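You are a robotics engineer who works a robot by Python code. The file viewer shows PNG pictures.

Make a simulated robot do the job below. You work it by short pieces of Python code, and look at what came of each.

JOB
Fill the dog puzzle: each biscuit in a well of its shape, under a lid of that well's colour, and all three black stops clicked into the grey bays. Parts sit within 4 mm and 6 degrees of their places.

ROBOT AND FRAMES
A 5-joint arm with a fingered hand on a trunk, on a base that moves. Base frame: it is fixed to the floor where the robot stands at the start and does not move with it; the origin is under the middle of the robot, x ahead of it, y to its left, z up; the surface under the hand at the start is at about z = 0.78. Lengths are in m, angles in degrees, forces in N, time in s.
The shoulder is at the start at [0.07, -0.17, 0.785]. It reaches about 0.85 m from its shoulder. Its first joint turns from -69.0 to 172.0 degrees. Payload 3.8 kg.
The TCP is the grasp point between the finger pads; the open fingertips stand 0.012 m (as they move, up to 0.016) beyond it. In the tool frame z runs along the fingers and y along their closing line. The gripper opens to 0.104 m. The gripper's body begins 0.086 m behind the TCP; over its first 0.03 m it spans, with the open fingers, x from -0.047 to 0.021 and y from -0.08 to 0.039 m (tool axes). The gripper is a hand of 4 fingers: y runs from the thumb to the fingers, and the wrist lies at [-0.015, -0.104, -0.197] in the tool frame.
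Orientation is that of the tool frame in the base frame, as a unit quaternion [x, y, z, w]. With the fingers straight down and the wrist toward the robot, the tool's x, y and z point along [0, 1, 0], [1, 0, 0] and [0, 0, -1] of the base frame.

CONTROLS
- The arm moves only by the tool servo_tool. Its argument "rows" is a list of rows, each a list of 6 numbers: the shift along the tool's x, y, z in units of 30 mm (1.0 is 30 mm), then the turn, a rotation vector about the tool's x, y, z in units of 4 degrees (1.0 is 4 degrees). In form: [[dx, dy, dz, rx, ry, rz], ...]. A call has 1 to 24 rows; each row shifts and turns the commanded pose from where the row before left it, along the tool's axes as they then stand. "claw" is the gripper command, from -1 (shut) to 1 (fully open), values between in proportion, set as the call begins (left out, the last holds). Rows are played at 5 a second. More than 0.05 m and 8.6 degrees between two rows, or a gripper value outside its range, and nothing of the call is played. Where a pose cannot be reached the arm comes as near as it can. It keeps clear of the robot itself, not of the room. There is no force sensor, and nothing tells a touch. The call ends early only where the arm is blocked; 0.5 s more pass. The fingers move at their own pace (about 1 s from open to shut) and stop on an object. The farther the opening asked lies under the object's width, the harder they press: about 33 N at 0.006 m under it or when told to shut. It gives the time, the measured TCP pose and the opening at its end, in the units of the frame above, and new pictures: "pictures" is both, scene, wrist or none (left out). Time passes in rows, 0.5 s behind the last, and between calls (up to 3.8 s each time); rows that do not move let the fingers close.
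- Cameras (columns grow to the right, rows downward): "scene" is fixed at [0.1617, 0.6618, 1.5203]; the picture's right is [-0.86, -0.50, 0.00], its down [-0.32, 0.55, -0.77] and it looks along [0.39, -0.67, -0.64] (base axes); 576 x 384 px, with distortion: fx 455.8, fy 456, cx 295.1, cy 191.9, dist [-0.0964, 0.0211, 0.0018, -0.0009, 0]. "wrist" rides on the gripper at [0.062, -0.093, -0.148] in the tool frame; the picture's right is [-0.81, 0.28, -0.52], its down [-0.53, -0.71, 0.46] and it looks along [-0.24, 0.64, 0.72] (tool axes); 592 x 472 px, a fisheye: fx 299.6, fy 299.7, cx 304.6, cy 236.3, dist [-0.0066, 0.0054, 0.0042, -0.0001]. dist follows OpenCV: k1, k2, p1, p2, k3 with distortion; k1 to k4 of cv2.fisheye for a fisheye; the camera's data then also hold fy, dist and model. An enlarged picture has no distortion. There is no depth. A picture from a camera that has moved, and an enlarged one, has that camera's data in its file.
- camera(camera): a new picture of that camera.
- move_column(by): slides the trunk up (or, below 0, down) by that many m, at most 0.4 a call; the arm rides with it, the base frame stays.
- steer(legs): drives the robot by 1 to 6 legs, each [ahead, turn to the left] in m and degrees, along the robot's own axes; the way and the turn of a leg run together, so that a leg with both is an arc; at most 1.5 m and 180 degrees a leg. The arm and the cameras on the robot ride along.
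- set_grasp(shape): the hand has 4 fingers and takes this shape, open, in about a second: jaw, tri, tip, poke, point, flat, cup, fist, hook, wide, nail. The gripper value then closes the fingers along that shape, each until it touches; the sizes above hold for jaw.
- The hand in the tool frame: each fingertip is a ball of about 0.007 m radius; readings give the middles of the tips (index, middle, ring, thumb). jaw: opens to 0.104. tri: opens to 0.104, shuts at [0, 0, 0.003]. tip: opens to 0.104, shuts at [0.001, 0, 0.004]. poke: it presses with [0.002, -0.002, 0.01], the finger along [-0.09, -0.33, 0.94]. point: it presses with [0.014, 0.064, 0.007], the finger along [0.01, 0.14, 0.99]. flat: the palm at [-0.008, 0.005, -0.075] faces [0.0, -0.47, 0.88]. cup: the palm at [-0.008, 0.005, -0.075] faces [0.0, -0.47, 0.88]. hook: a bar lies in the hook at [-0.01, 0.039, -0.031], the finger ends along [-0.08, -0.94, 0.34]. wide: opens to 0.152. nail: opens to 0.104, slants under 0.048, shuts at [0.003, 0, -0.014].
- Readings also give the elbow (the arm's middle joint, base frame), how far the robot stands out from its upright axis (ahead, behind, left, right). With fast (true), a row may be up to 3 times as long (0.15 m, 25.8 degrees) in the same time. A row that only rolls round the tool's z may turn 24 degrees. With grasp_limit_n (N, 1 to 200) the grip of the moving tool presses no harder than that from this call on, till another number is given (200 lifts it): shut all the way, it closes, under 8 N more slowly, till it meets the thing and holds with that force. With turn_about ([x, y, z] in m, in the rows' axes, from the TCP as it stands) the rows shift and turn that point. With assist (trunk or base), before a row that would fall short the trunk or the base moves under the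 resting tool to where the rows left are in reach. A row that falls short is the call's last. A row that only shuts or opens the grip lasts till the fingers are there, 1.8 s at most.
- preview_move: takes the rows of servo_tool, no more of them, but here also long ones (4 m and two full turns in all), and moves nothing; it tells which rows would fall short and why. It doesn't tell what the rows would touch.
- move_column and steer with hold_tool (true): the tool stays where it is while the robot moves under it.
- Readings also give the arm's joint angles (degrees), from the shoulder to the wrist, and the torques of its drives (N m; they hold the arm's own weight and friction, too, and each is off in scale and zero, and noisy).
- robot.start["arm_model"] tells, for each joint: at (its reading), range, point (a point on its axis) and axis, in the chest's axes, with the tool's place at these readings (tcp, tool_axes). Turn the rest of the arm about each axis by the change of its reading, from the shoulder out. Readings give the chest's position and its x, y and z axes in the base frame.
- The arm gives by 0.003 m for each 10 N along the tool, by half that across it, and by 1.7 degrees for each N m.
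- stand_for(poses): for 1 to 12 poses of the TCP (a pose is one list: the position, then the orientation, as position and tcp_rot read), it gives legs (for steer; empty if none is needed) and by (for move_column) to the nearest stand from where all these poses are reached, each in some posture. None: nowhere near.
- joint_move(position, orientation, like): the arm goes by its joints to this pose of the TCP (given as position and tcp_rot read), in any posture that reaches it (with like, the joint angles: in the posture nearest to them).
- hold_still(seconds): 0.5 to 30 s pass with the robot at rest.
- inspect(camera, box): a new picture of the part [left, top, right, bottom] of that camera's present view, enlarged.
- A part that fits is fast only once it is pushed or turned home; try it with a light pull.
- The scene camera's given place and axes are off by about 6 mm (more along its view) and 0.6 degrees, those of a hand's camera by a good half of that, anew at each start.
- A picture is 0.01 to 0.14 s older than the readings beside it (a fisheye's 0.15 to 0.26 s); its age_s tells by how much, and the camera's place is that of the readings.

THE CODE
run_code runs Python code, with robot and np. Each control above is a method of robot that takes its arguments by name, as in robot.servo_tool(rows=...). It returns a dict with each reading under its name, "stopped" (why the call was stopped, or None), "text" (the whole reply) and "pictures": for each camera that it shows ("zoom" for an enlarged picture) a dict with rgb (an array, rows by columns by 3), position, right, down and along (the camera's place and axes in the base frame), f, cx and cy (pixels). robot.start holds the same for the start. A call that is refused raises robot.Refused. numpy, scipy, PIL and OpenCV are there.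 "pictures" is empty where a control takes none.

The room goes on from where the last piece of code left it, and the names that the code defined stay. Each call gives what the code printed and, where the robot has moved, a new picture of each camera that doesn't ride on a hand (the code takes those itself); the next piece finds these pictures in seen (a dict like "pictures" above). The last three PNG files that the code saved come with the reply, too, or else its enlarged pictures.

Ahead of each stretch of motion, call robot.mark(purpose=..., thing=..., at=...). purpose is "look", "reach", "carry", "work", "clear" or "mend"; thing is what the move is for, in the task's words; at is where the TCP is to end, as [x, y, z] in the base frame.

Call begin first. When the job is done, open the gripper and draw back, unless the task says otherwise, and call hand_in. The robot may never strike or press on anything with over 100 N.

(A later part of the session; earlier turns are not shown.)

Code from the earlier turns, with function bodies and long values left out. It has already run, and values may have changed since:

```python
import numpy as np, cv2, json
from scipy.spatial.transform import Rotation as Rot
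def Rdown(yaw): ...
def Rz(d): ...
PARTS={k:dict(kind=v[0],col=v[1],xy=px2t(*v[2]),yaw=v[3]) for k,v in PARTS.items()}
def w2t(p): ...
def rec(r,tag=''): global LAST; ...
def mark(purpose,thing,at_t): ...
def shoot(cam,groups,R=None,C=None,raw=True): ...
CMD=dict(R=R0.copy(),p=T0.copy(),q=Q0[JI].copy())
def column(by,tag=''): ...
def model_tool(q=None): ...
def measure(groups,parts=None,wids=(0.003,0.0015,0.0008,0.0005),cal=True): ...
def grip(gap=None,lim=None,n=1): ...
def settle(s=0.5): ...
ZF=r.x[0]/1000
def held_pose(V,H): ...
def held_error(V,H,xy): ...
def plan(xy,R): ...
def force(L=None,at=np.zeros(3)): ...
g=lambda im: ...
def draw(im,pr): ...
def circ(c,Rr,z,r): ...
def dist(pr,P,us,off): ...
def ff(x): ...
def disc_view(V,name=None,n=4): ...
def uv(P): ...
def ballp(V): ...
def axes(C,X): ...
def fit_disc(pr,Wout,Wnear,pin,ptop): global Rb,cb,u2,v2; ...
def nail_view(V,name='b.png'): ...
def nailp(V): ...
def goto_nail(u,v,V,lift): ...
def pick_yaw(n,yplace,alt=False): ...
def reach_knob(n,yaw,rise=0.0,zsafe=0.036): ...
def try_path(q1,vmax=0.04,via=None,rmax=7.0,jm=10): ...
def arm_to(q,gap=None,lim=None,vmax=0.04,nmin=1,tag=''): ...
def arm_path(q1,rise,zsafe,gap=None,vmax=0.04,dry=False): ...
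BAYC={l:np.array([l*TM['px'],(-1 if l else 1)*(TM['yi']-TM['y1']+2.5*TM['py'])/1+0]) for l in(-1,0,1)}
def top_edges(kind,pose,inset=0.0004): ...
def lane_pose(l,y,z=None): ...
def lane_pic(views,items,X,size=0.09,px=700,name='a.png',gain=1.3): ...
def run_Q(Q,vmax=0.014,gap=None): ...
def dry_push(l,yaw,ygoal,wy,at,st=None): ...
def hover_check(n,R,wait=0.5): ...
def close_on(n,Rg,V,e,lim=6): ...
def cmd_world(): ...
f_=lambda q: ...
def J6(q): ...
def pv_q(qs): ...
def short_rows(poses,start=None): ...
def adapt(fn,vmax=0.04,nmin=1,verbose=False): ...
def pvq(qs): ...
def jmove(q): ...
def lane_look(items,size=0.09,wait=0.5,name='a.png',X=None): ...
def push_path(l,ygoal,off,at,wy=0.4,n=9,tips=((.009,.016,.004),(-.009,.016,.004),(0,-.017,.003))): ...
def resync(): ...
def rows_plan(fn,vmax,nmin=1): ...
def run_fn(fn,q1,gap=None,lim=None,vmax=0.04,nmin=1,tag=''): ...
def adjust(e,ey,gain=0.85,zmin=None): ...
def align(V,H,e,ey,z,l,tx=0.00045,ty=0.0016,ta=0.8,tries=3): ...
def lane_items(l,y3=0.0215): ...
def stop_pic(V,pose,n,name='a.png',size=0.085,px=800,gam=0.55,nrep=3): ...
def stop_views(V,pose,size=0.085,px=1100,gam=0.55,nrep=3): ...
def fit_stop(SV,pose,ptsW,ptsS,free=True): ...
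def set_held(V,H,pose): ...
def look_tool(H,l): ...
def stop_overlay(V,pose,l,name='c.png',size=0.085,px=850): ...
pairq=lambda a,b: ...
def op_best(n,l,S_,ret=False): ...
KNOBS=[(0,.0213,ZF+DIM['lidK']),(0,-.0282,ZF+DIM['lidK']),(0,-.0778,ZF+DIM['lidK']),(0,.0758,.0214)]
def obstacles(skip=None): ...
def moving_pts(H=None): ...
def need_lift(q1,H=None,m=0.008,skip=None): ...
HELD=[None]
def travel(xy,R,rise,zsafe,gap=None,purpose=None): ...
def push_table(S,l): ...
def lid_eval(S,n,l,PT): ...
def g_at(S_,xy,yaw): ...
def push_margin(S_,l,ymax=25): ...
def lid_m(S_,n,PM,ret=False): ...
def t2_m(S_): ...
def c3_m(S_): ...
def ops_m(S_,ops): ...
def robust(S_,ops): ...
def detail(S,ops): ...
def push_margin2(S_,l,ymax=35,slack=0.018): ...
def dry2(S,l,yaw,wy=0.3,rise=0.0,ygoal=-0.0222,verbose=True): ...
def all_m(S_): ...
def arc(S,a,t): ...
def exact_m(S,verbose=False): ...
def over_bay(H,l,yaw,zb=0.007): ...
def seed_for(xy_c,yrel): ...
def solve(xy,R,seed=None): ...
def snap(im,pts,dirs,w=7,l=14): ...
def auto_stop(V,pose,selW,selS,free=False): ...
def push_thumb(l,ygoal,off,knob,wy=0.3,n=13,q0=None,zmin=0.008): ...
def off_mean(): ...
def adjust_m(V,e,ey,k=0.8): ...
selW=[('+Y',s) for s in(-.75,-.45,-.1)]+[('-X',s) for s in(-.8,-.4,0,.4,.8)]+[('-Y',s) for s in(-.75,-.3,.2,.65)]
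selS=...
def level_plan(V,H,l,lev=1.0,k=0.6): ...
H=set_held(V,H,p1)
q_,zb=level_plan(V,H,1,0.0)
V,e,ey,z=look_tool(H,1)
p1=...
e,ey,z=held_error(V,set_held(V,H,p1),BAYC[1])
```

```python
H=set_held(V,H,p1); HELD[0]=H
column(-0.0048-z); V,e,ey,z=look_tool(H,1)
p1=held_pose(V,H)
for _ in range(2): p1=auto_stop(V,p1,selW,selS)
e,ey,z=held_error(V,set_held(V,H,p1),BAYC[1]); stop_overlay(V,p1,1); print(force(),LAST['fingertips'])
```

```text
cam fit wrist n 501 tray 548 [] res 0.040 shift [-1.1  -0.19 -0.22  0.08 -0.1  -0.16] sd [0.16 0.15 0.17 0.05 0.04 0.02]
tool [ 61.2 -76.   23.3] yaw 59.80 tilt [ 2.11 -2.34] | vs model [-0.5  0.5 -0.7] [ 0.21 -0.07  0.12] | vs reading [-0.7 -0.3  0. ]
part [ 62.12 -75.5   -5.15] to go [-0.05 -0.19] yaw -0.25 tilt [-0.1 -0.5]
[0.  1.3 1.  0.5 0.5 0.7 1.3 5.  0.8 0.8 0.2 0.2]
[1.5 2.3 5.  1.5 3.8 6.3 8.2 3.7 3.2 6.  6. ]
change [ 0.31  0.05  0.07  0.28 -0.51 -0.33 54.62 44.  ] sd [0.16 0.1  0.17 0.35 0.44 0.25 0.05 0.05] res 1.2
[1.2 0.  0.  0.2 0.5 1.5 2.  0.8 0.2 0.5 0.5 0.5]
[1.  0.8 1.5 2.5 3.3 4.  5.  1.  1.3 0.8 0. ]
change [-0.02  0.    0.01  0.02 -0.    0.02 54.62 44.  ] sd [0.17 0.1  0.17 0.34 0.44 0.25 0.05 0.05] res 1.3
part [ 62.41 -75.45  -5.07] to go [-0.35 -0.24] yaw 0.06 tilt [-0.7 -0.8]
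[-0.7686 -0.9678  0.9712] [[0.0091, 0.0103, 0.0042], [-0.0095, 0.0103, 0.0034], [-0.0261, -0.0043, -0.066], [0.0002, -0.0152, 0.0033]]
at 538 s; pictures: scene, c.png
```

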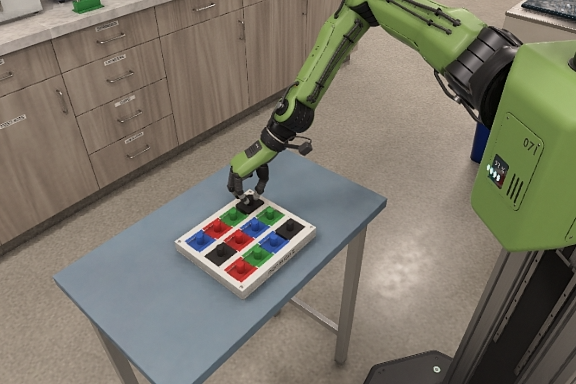

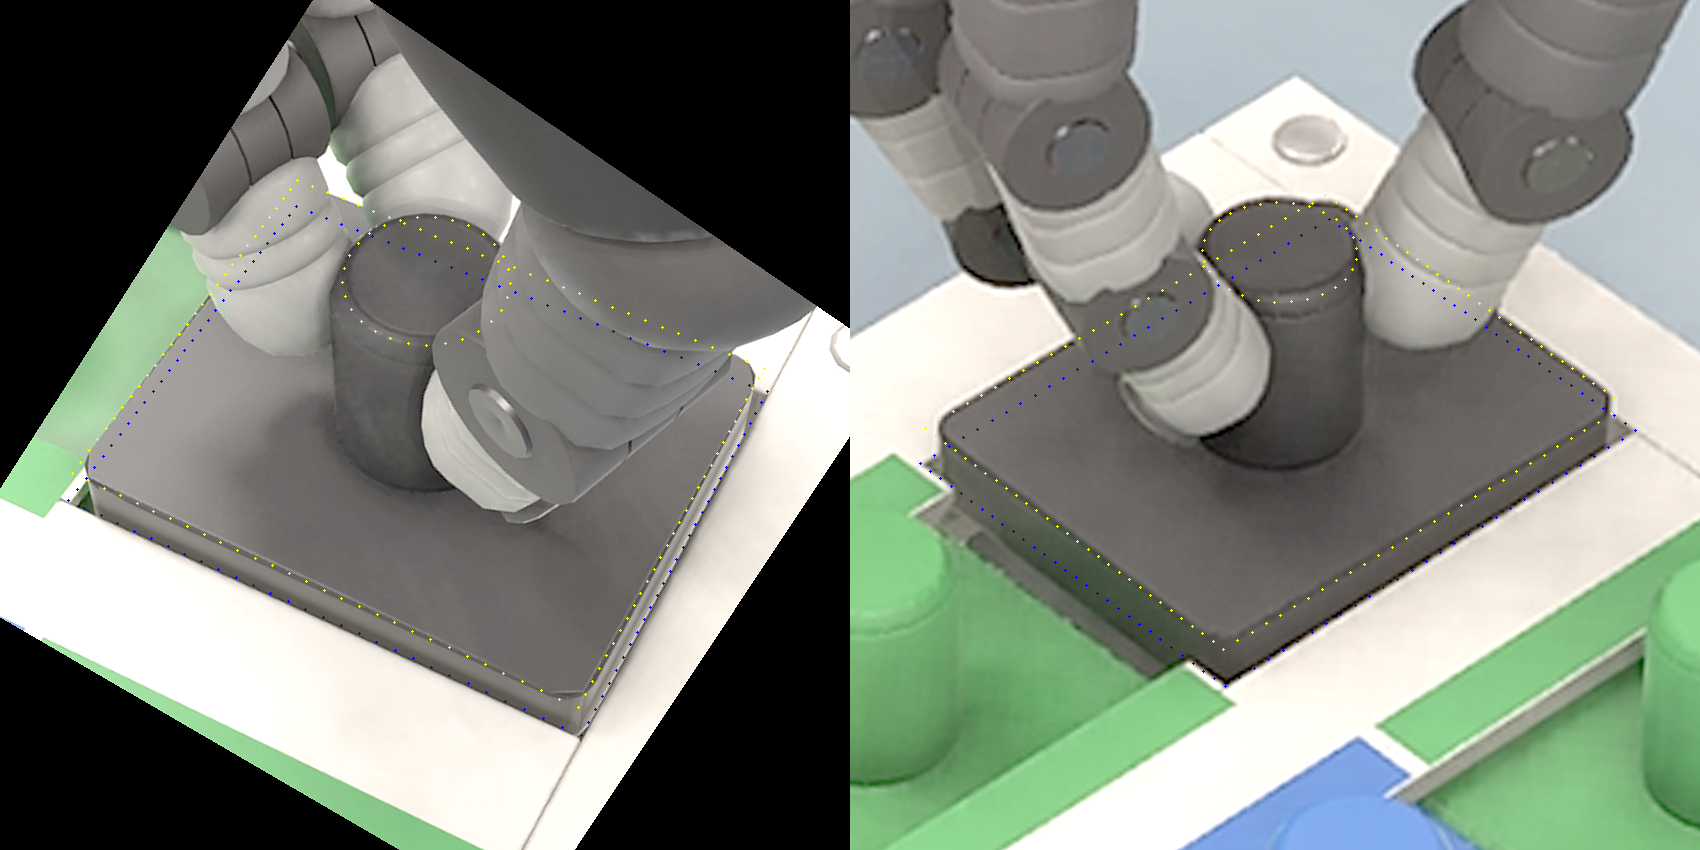

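```python
H=set_held(V,H,p1); HELD[0]=H
mark('work','black stop',np.r_[V['pt'][:2],V['pt'][2]+ZF-z])
grip(None,20); column(ZF-0.003-z); print(force()); V,e,ey,z=look_tool(H,1)
p1=(Rz(90) if held_pose(V,H)[0][1,0]>0 else Rz(-90),np.r_[BAYC[1],-0.0095])
for _ in range(2): p1=auto_stop(V,p1,selW,selS)
e,ey,z=held_error(V,set_held(V,H,p1),BAYC[1]); stop_overlay(V,p1,1); print(force(),LAST['fingertips'])
```

```text
grip: t 538.8 gap 0.0095 tips [[0.0091, 0.0103, 0.0042], [-0.0095, 0.0103, 0.0034], [-0.0256, -0.0037, -0.0651], [0.0001, -0.0132, 0.0031]] None
[-1.7227 -4.66   12.3873]
cam fit wrist n 517 tray 543 [] res 0.043 shift [-1.45 -0.85 -0.35  0.12  0.01 -0.13] sd [0.15 0.16 0.19 0.06 0.04 0.02]
tool [ 60.5 -75.9  17.5] yaw 59.72 tilt [ 2.1  -2.46] | vs model [-1.2  0.6  1.9] [ 0.2  -0.18  0.03] | vs reading [-1.4 -0.8 -0.3]
part [ 61.82 -75.38 -10.87] to go [ 0.25 -0.32] yaw 0.14 tilt [-0.8 -0.8]
[1.  7.7 7.5 5.  4.7 4.3 4.  4.  2.7 0.3 2.  3.8]
[1.  2.3 2.3 3.  2.5 2.  1.3 0.2 0.7 4.5 0. ]
change [-0.45  0.31  0.18  0.81  0.15  0.62 54.67 44.  ] sd [0.17 0.1  0.17 0.34 0.43 0.25 0.05 0.05] res 1.6
[3.5 3.3 2.3 2.  1.3 0.2 0.2 0.5 4.  3.  2.  1.5]
[4.5 3.5 2.  5.5 5.  4.8 3.7 2.5 3.5 0.5 3.5]
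change [-0.15 -0.    0.1   0.3   0.32 -0.02 54.69 44.01] sd [0.17 0.1  0.17 0.34 0.43 0.25 0.05 0.05] res 1.8
part [ 61.46 -75.4   -9.21] to go [ 0.6 -0.3] yaw -0.60 tilt [ 0.5 -1.1]
[-1.4958 -3.746   9.3325] [[0.0105, 0.0077, 0.0029], [-0.0091, 0.0098, 0.0031], [-0.0252, -0.0034, -0.0662], [-0.0006, -0.013, 0.0032]]
at 540 s; pictures: scene, c.png
```

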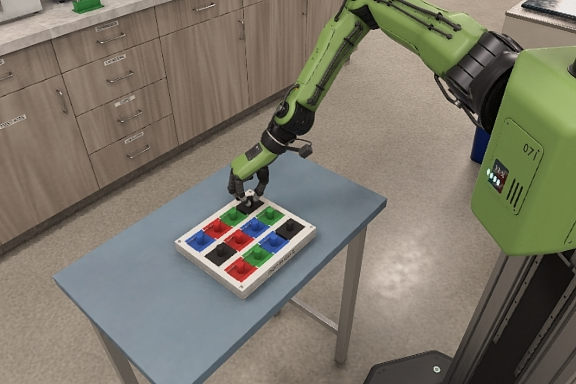

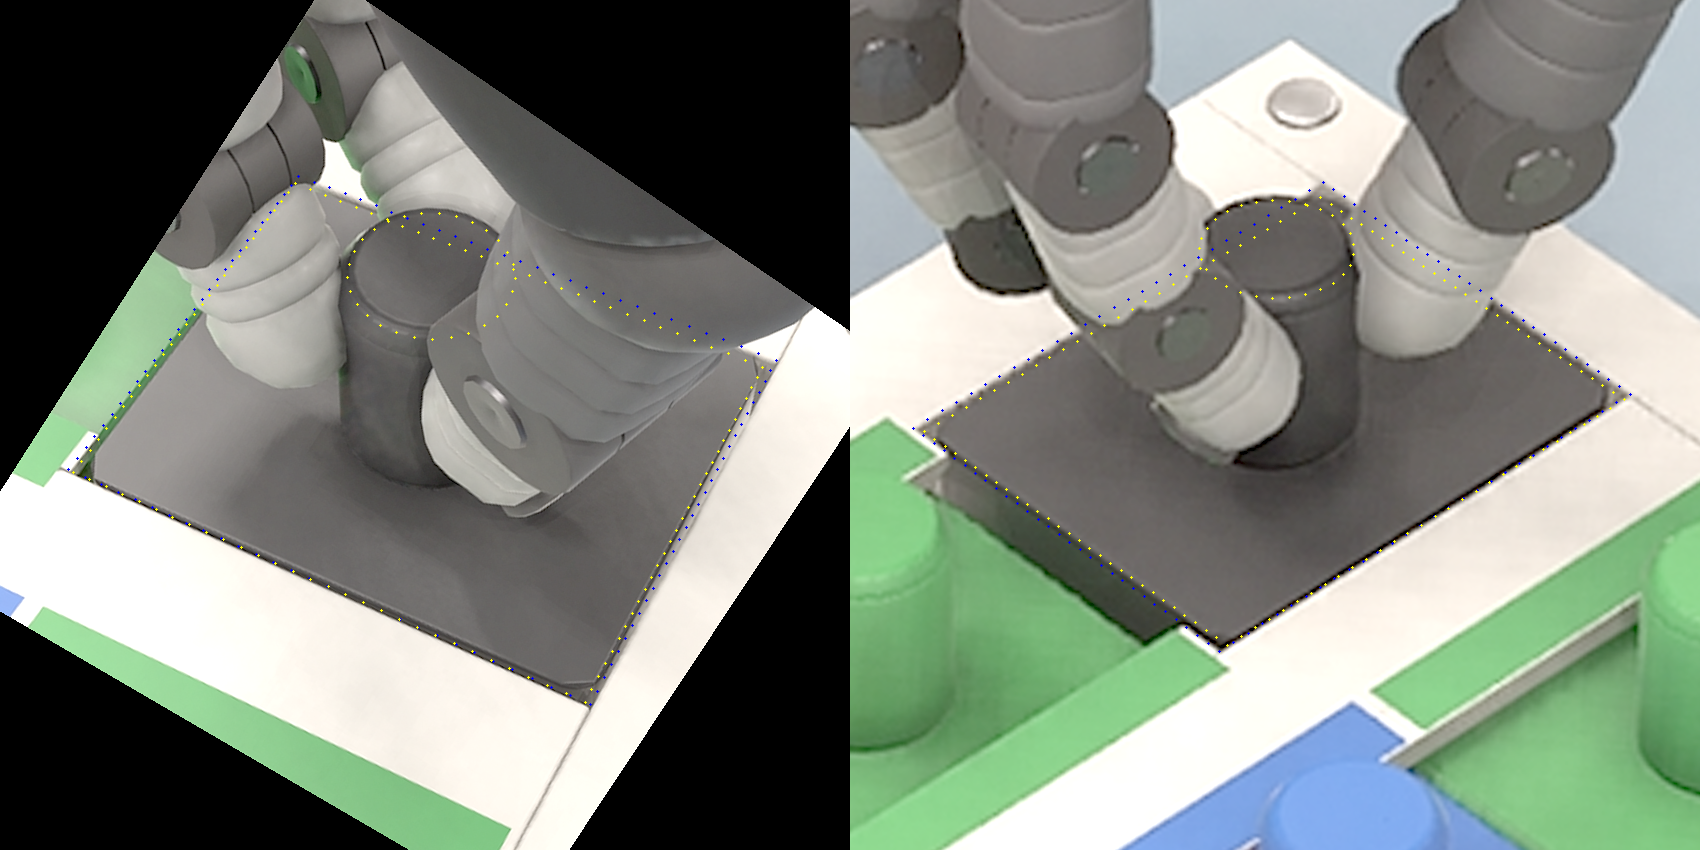

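```python
column(-0.0018); print('press',force())
grip(None,4); column(0.0098); print('pull',force()); V,e,ey,z=look_tool(H,1)
p1=(Rz(90) if p1[0][1,0]>0 else Rz(-90),np.r_[BAYC[1],-0.0095])
for _ in range(2): p1=auto_stop(V,p1,selW,selS)
e,ey,z=held_error(V,set_held(V,H,p1),BAYC[1]); stop_overlay(V,p1,1); print(force(),LAST['fingertips'])
```

```text
press [ -5.0635 -13.9301  25.4619]
grip: t 541.5 gap 0.0097 tips [[0.0084, 0.0082, 0.0039], [-0.0096, 0.0107, 0.0029], [-0.0252, -0.0034, -0.0662], [-0.0008, -0.0152, 0.0023]] None
pull [ -0.0485   3.3811 -11.347 ]
cam fit wrist n 502 tray 550 [] res 0.041 shift [-0.47  0.38 -0.95 -0.03 -0.03 -0.04] sd [0.16 0.15 0.18 0.05 0.04 0.02]
tool [ 60.5 -75.7  22.4] yaw 59.80 tilt [ 2.12 -2.29] | vs model [-1.2  0.8 -1.2] [ 0.22 -0.02  0.12] | vs reading [-0.4  0.2 -0.9]
part [ 61.66 -75.22  -6.05] to go [ 0.41 -0.47] yaw 0.06 tilt [-0.6 -0.8]
[1.2 1.8 8.2 5.  5.  4.2 4.  4.2 3.3 0.5 1.5 3.3]
[0.5 1.7 2.  3.  2.5 2.  1.3 0.2 0.2 3.3 1.5]
change [-0.4   0.24  0.13  0.72  0.07  0.6  54.66 44.  ] sd [0.17 0.1  0.17 0.35 0.44 0.25 0.05 0.05] res 2.1
[1.2 1.2 4.3 2.5 1.5 0.5 0.3 0.5 2.2 1.2 0.2 0. ]
[3.8 2.7 1.8 5.5 5.  4.8 4.  2.3 3.  0.5 4. ]
change [ 0.03 -0.03  0.1  -0.01 -0.2  -0.02 54.66 44.  ] sd [0.17 0.1  0.17 0.35 0.44 0.25 0.05 0.05] res 2.0
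part [ 61.69 -75.49  -9.27] to go [ 0.37 -0.21] yaw -0.58 tilt [-0.1 -0.7]
[  1.4006   8.8685 -15.9363] [[0.0091, 0.0104, 0.0046], [-0.0084, 0.0125, 0.0042], [-0.0248, -0.0047, -0.0625], [0.0005, -0.0151, 0.0025]]
at 543 s; pictures: scene, c.png
```

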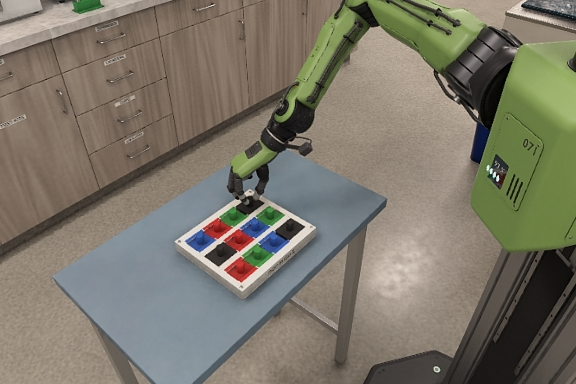

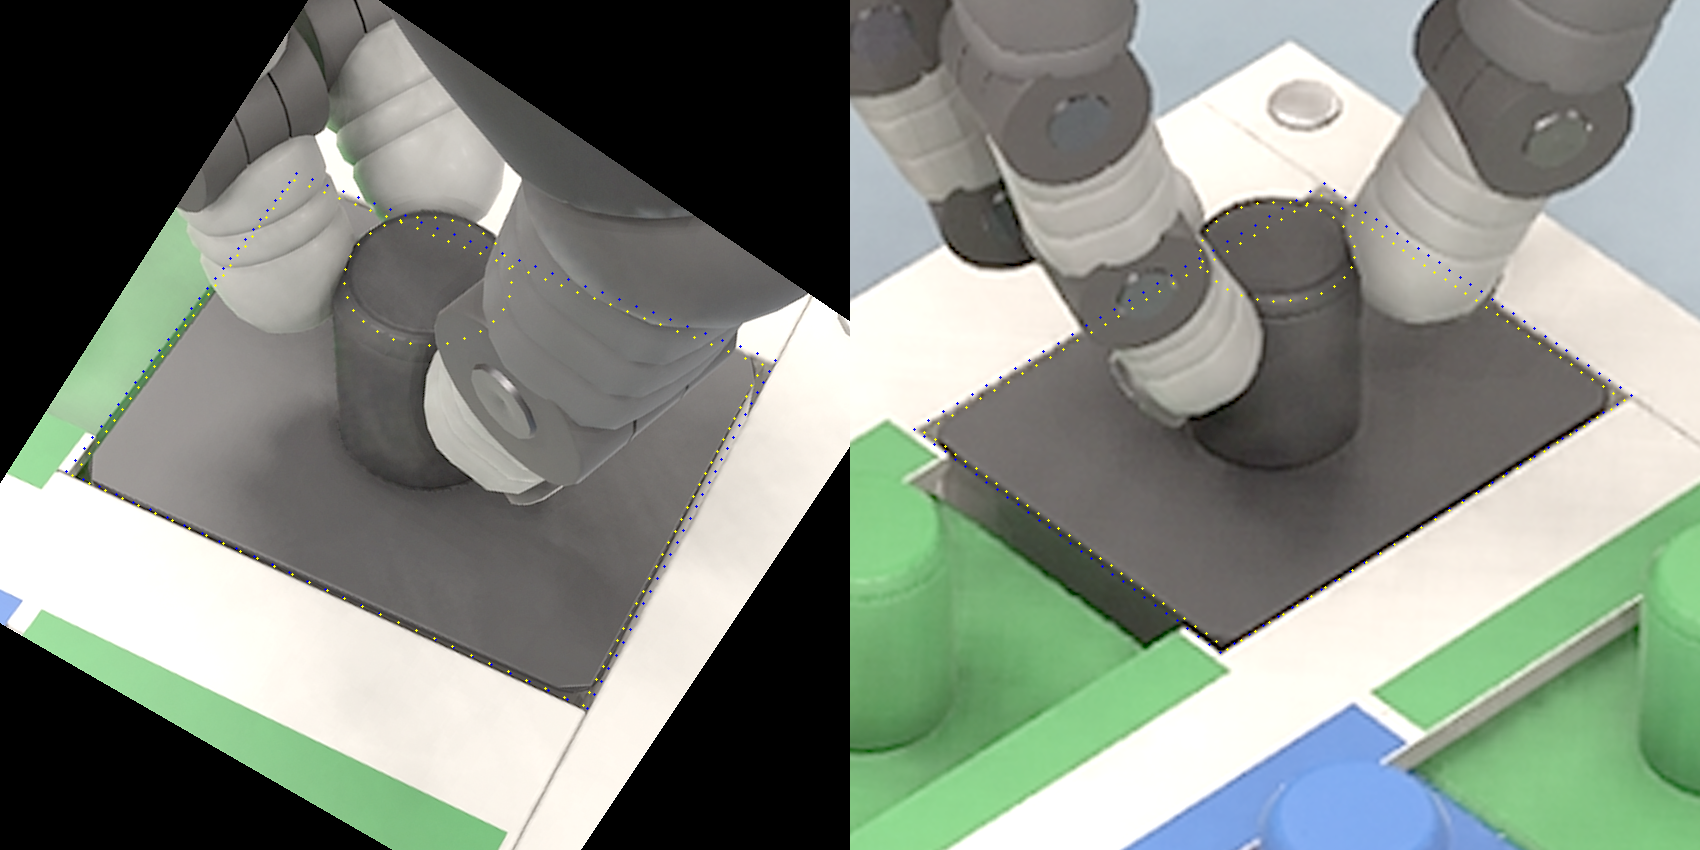

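```python
PARTS['K3']['lane']=1; KNOBS.append((0.062,-0.0757,0.0214)); HELD[0]=None
q_,z_=plan(np.array([-0.04,-0.085]),Rdown(60)); print(np.round(q_),z_)
mark('clear','black stop',np.array([-0.04,-0.085,z_+0.13]))
grip(0.03); column(0.13)
assert need_lift(q_)<-0.05
arm_to(q_,gap=0.104,vmax=0.035); settle(0.8); print(LAST['finger_gap'],w2t(LAST['position']))
items=[('lid',lane_pose(l,(1 if l else -1)*(-0.0224+i*0.0505))) for l in(-1,0,1) for i in range(3)]+[('stop',lane_pose(l,BAYC[l][1],-0.0095)) for l in(-1,0,1)]
pts=np.vstack([top_edges(k,p) for k,p in items]); VSn=shoot('scene',[(pts,96)],raw=False)
lane_pic([VSn],items,np.zeros(3),0.32,px=1500,name='b.png',gain=1.1)
V=measure([(pts,150)]); lane_pic([V],items,np.zeros(3),0.34,px=1400,name='a.png',gain=1.1)
```

```text
[-53.  92. 124. -30.  88.] 0.005506915000874349
grip: t 544.2 gap 0.0299 tips [[0.0094, 0.022, 0.0046], [-0.0089, 0.0219, 0.0032], [-0.0249, -0.0071, -0.0562], [-0.0002, -0.0227, 0.0032]] None
0.0975 [-0.0388 -0.0848  0.1347]
cam fit wrist n 374 tray 453 [] res 0.043 shift [-1.07 -1.56 -0.57  0.17 -0.02 -0.04] sd [0.34 0.35 0.35 0.07 0.06 0.03]
tool [-39.7 -86.  134.3] yaw 60.19 tilt [ 0.26 -0.16] | vs model [-0.  -0.7 -1.4] [ 0.25 -0.15  0.19] | vs reading [-1.  -1.2 -0.4]
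at 551 s; pictures: scene, b.png, a.png
```

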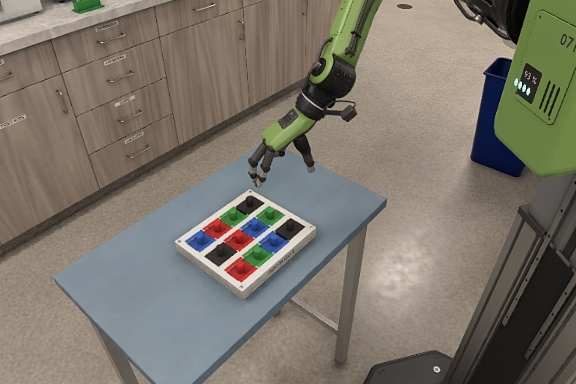

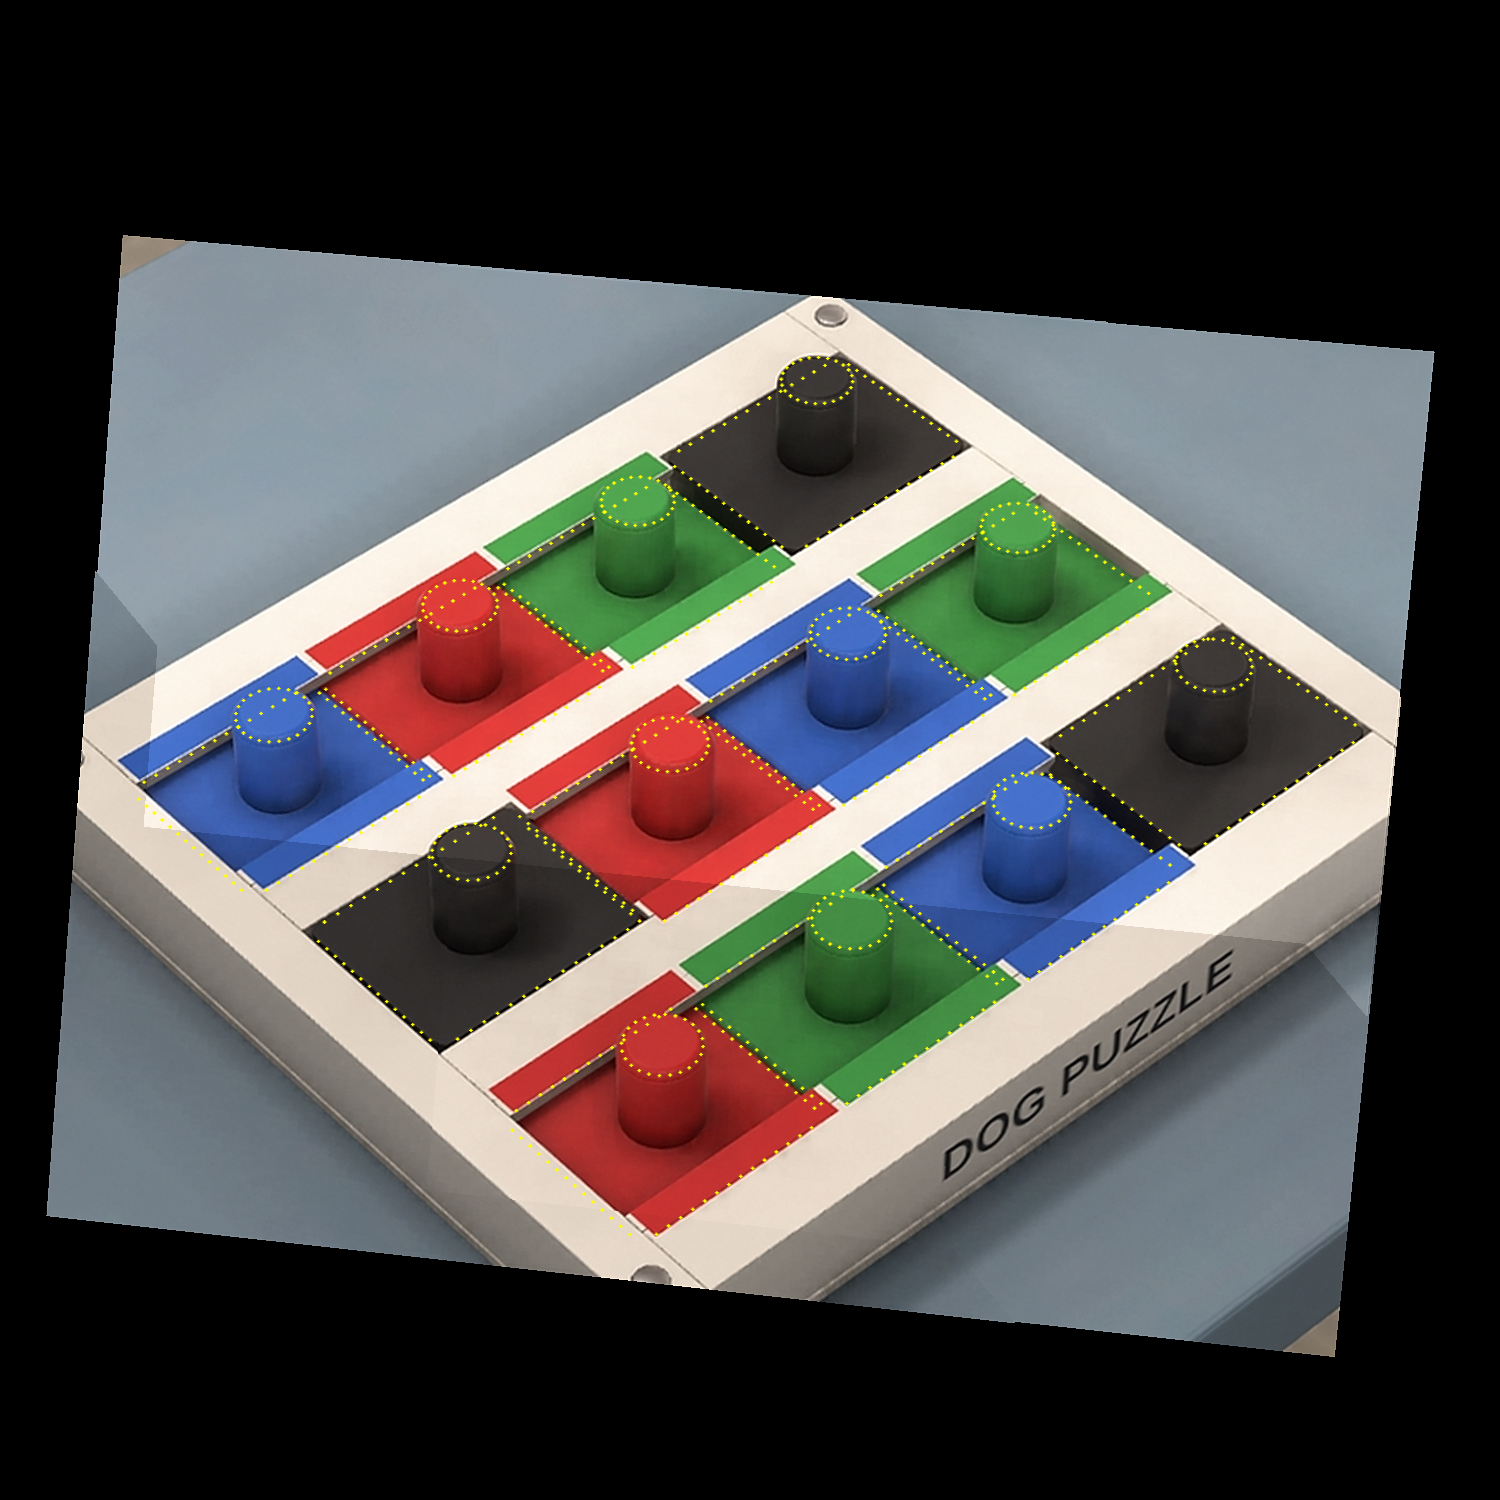

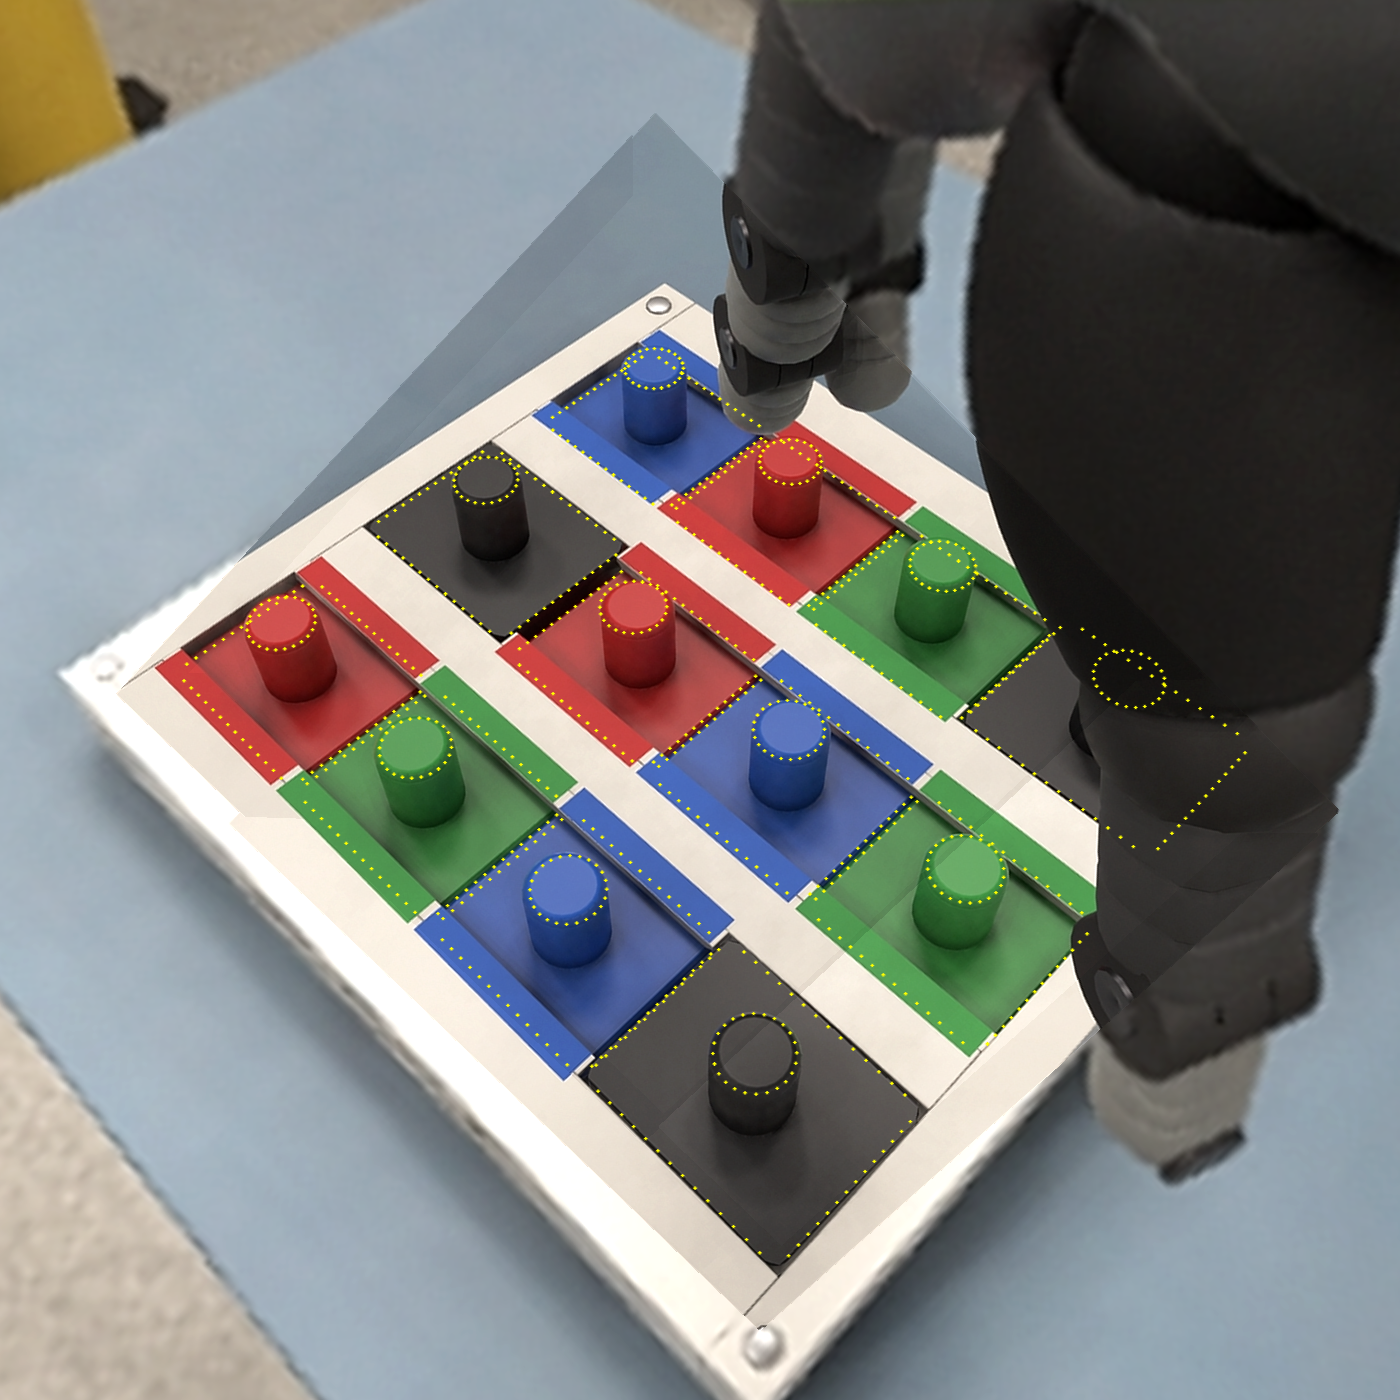

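Request:
hand_in()

```text
Handed in.
```

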